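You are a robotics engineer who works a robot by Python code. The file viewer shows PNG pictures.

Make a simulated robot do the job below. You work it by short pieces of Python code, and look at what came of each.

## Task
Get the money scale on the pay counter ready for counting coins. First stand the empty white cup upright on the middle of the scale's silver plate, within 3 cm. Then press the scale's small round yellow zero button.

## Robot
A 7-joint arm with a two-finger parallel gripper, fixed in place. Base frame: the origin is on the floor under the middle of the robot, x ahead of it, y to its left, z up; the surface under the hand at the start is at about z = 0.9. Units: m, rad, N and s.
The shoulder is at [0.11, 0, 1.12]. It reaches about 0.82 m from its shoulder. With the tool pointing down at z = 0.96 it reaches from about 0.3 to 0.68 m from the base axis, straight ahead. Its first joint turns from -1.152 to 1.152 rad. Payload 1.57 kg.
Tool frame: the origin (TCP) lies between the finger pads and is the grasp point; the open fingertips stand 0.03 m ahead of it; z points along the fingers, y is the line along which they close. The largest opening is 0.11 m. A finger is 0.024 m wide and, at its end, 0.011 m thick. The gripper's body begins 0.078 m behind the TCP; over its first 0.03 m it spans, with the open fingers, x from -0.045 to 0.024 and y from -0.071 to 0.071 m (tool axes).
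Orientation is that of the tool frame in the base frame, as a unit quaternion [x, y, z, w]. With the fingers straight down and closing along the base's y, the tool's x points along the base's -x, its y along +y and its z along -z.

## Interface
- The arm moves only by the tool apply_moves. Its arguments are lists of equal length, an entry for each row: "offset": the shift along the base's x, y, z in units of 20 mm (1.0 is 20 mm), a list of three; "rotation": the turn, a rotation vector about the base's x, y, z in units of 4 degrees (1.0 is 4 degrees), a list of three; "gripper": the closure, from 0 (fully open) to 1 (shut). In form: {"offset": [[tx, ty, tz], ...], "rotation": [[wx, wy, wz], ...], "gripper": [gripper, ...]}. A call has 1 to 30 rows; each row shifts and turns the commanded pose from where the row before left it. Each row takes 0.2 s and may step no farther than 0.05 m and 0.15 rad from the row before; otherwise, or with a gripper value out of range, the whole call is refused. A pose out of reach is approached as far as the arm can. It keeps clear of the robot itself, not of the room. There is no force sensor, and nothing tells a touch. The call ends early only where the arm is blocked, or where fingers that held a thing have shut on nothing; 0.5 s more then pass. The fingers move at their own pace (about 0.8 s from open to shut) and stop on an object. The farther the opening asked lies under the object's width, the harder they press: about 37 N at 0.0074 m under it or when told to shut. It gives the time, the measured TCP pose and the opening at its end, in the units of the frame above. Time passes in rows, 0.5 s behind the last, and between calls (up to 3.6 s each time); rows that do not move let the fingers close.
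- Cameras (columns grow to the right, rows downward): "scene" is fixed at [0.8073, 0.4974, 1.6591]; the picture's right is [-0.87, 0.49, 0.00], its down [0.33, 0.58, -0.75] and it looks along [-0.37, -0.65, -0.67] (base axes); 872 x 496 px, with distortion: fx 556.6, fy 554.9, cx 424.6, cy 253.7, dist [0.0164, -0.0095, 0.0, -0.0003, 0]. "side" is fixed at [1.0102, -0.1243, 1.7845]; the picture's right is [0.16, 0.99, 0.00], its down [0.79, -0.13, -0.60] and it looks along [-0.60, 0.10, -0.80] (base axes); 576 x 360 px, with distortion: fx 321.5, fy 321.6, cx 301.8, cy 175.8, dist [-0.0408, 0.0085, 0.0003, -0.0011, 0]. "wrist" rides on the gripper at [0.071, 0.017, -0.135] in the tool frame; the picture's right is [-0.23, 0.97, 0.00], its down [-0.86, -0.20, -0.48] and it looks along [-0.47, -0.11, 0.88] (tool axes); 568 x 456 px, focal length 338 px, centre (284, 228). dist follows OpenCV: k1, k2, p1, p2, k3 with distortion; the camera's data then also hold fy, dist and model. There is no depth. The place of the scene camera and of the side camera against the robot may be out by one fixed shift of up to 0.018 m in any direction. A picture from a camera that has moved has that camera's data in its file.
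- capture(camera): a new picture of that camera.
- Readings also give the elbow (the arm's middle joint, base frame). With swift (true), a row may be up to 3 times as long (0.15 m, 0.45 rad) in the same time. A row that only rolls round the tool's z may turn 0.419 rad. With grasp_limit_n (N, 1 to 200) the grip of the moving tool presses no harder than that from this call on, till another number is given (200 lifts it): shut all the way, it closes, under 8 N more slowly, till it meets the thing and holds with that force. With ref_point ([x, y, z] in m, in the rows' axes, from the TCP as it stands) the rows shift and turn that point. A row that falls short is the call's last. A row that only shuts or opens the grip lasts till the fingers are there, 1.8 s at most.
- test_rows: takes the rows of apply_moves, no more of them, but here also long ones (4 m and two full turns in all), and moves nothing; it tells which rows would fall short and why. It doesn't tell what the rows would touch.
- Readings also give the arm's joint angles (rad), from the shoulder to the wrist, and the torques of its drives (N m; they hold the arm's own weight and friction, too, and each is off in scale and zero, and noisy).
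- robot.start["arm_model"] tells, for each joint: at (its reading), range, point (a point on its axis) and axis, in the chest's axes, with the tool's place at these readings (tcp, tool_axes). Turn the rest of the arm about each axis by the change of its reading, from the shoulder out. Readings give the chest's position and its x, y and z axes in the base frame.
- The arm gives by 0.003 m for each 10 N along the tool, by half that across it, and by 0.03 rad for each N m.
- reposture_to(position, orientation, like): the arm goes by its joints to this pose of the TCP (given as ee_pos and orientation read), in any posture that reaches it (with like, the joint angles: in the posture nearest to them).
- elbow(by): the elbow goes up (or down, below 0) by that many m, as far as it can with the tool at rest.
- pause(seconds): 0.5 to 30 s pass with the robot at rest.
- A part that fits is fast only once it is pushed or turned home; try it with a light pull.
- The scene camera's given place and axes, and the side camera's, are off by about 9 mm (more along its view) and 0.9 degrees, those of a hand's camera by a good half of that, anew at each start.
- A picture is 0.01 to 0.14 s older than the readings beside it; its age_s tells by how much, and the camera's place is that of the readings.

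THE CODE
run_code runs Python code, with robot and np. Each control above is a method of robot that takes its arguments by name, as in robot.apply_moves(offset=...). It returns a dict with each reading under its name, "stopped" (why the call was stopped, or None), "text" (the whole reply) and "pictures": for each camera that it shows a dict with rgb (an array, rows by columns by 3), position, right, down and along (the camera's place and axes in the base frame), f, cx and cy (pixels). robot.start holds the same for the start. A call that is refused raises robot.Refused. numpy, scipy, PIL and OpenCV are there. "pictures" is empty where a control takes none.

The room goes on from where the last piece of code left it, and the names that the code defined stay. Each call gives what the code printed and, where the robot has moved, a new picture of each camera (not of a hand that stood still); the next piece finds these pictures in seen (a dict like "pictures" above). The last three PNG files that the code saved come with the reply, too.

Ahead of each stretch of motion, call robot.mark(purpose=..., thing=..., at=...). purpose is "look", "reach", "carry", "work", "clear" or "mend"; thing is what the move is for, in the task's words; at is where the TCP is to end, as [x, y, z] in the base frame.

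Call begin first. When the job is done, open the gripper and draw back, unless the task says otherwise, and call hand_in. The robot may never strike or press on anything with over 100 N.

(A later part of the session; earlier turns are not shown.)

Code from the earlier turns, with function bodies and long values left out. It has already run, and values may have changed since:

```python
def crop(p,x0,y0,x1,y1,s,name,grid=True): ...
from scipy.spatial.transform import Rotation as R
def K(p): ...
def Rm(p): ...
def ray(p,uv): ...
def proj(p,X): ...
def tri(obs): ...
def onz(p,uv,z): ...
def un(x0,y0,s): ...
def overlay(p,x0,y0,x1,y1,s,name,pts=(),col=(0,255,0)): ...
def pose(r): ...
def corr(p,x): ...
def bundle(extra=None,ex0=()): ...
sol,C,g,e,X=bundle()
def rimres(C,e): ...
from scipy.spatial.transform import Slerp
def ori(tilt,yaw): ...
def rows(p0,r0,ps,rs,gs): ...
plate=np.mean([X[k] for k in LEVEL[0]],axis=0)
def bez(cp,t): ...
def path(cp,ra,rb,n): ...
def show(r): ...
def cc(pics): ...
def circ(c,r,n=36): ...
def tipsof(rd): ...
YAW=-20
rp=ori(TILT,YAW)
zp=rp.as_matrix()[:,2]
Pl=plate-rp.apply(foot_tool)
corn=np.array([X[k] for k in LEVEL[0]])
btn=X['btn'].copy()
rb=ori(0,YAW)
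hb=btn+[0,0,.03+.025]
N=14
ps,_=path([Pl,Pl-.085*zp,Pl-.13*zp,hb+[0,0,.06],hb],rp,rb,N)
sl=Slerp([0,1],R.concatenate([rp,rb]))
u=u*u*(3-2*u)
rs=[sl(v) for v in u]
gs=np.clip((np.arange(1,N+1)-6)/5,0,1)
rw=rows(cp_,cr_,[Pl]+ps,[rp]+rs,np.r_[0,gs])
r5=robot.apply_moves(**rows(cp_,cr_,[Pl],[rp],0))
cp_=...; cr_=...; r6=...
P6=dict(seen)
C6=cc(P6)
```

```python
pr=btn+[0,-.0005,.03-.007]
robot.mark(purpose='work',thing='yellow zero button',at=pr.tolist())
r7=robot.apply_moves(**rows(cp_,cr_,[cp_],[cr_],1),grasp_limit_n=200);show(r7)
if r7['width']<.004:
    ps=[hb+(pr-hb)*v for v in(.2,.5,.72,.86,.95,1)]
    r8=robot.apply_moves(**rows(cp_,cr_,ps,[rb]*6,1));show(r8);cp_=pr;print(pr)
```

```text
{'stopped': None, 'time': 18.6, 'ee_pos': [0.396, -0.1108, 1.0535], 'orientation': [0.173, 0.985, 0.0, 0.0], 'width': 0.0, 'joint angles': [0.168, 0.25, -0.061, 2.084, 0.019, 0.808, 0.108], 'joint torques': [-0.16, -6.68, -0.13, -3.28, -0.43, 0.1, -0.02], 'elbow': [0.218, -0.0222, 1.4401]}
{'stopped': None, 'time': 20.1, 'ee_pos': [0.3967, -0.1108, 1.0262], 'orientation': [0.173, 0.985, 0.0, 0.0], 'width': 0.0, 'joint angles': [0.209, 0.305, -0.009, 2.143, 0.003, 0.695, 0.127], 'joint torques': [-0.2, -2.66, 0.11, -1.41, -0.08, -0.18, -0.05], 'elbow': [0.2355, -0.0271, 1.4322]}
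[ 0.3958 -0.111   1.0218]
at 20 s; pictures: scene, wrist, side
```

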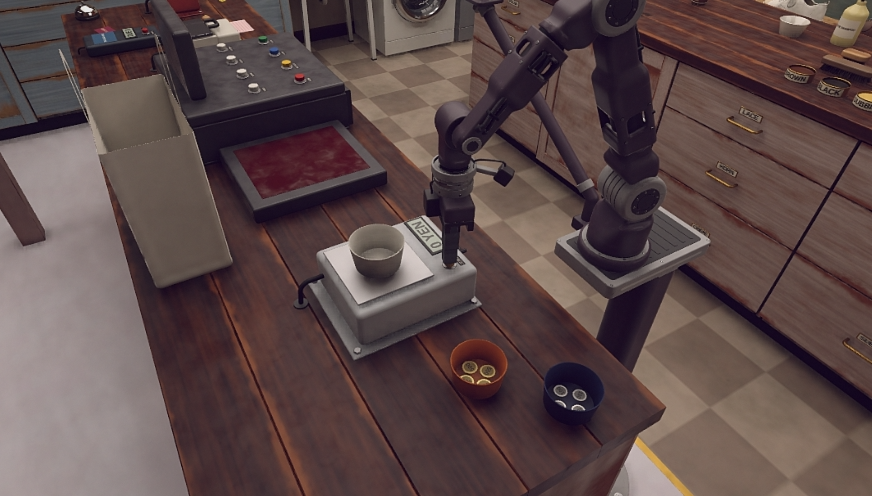

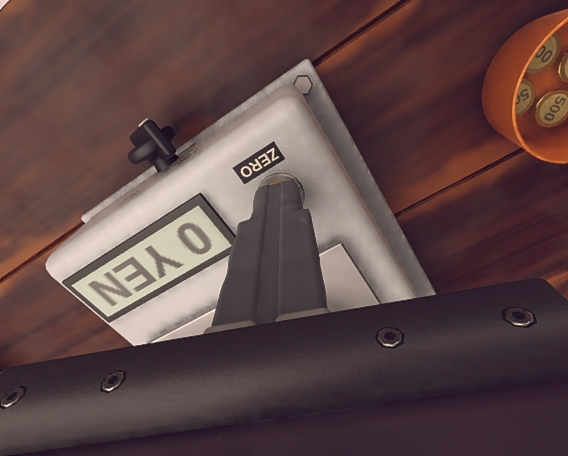

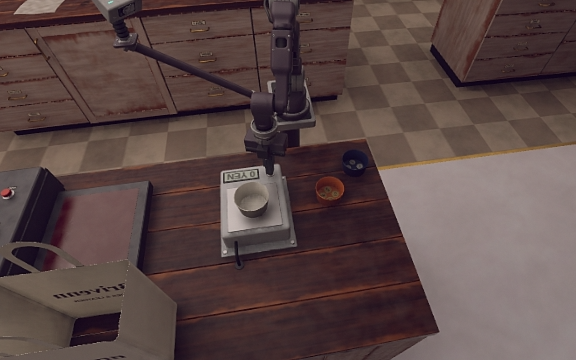

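```python
end=pr+[-.025,0,.16]
ps,rs=path([pr,pr+[0,0,.09],end],rb,rb,8)
robot.mark(purpose='clear',thing='yellow zero button',at=end.tolist())
r9=robot.apply_moves(**rows(cp_,cr_,ps,rs,[1,1,1,.6,.2,0,0,0]));show(r9);cp_=end
```

```text
{'stopped': None, 'time': 22.0, 'ee_pos': [0.3686, -0.1113, 1.1818], 'orientation': [0.173, 0.985, 0.002, -0.003], 'width': 0.1098, 'joint angles': [0.227, 0.031, -0.017, 1.796, 0.005, 1.318, 0.101], 'joint torques': [-0.69, -4.24, 0.39, -4.23, -0.59, 0.11, -0.01], 'elbow': [0.1433, -0.0106, 1.4549]}
at 22 s; pictures: scene, wrist, side
```

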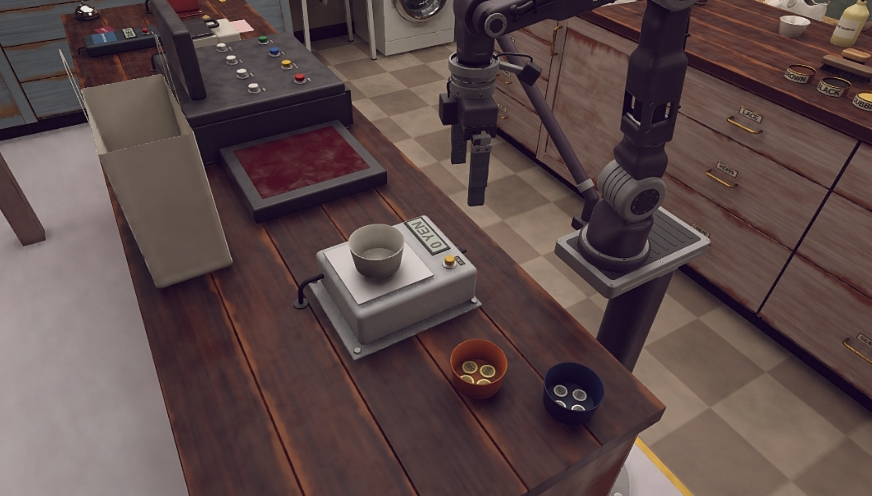

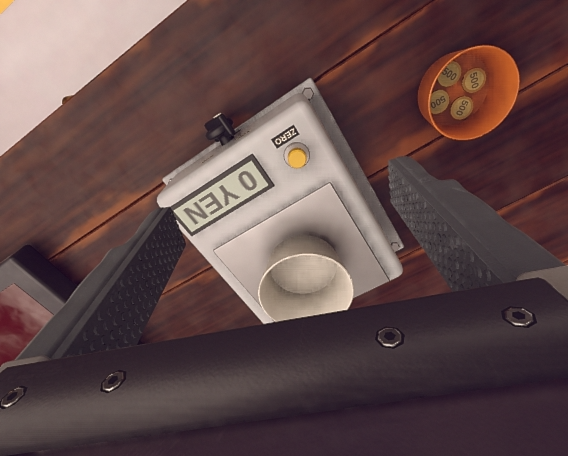

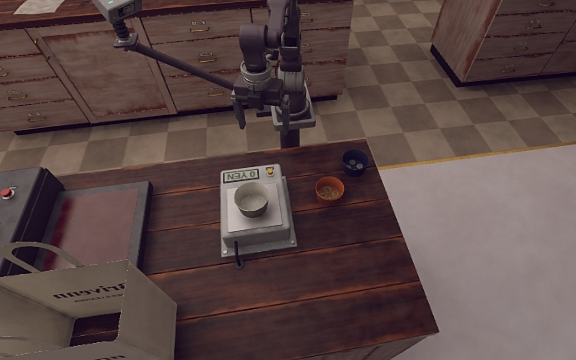

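Request:
hand_in()

```text
Handed in.
```

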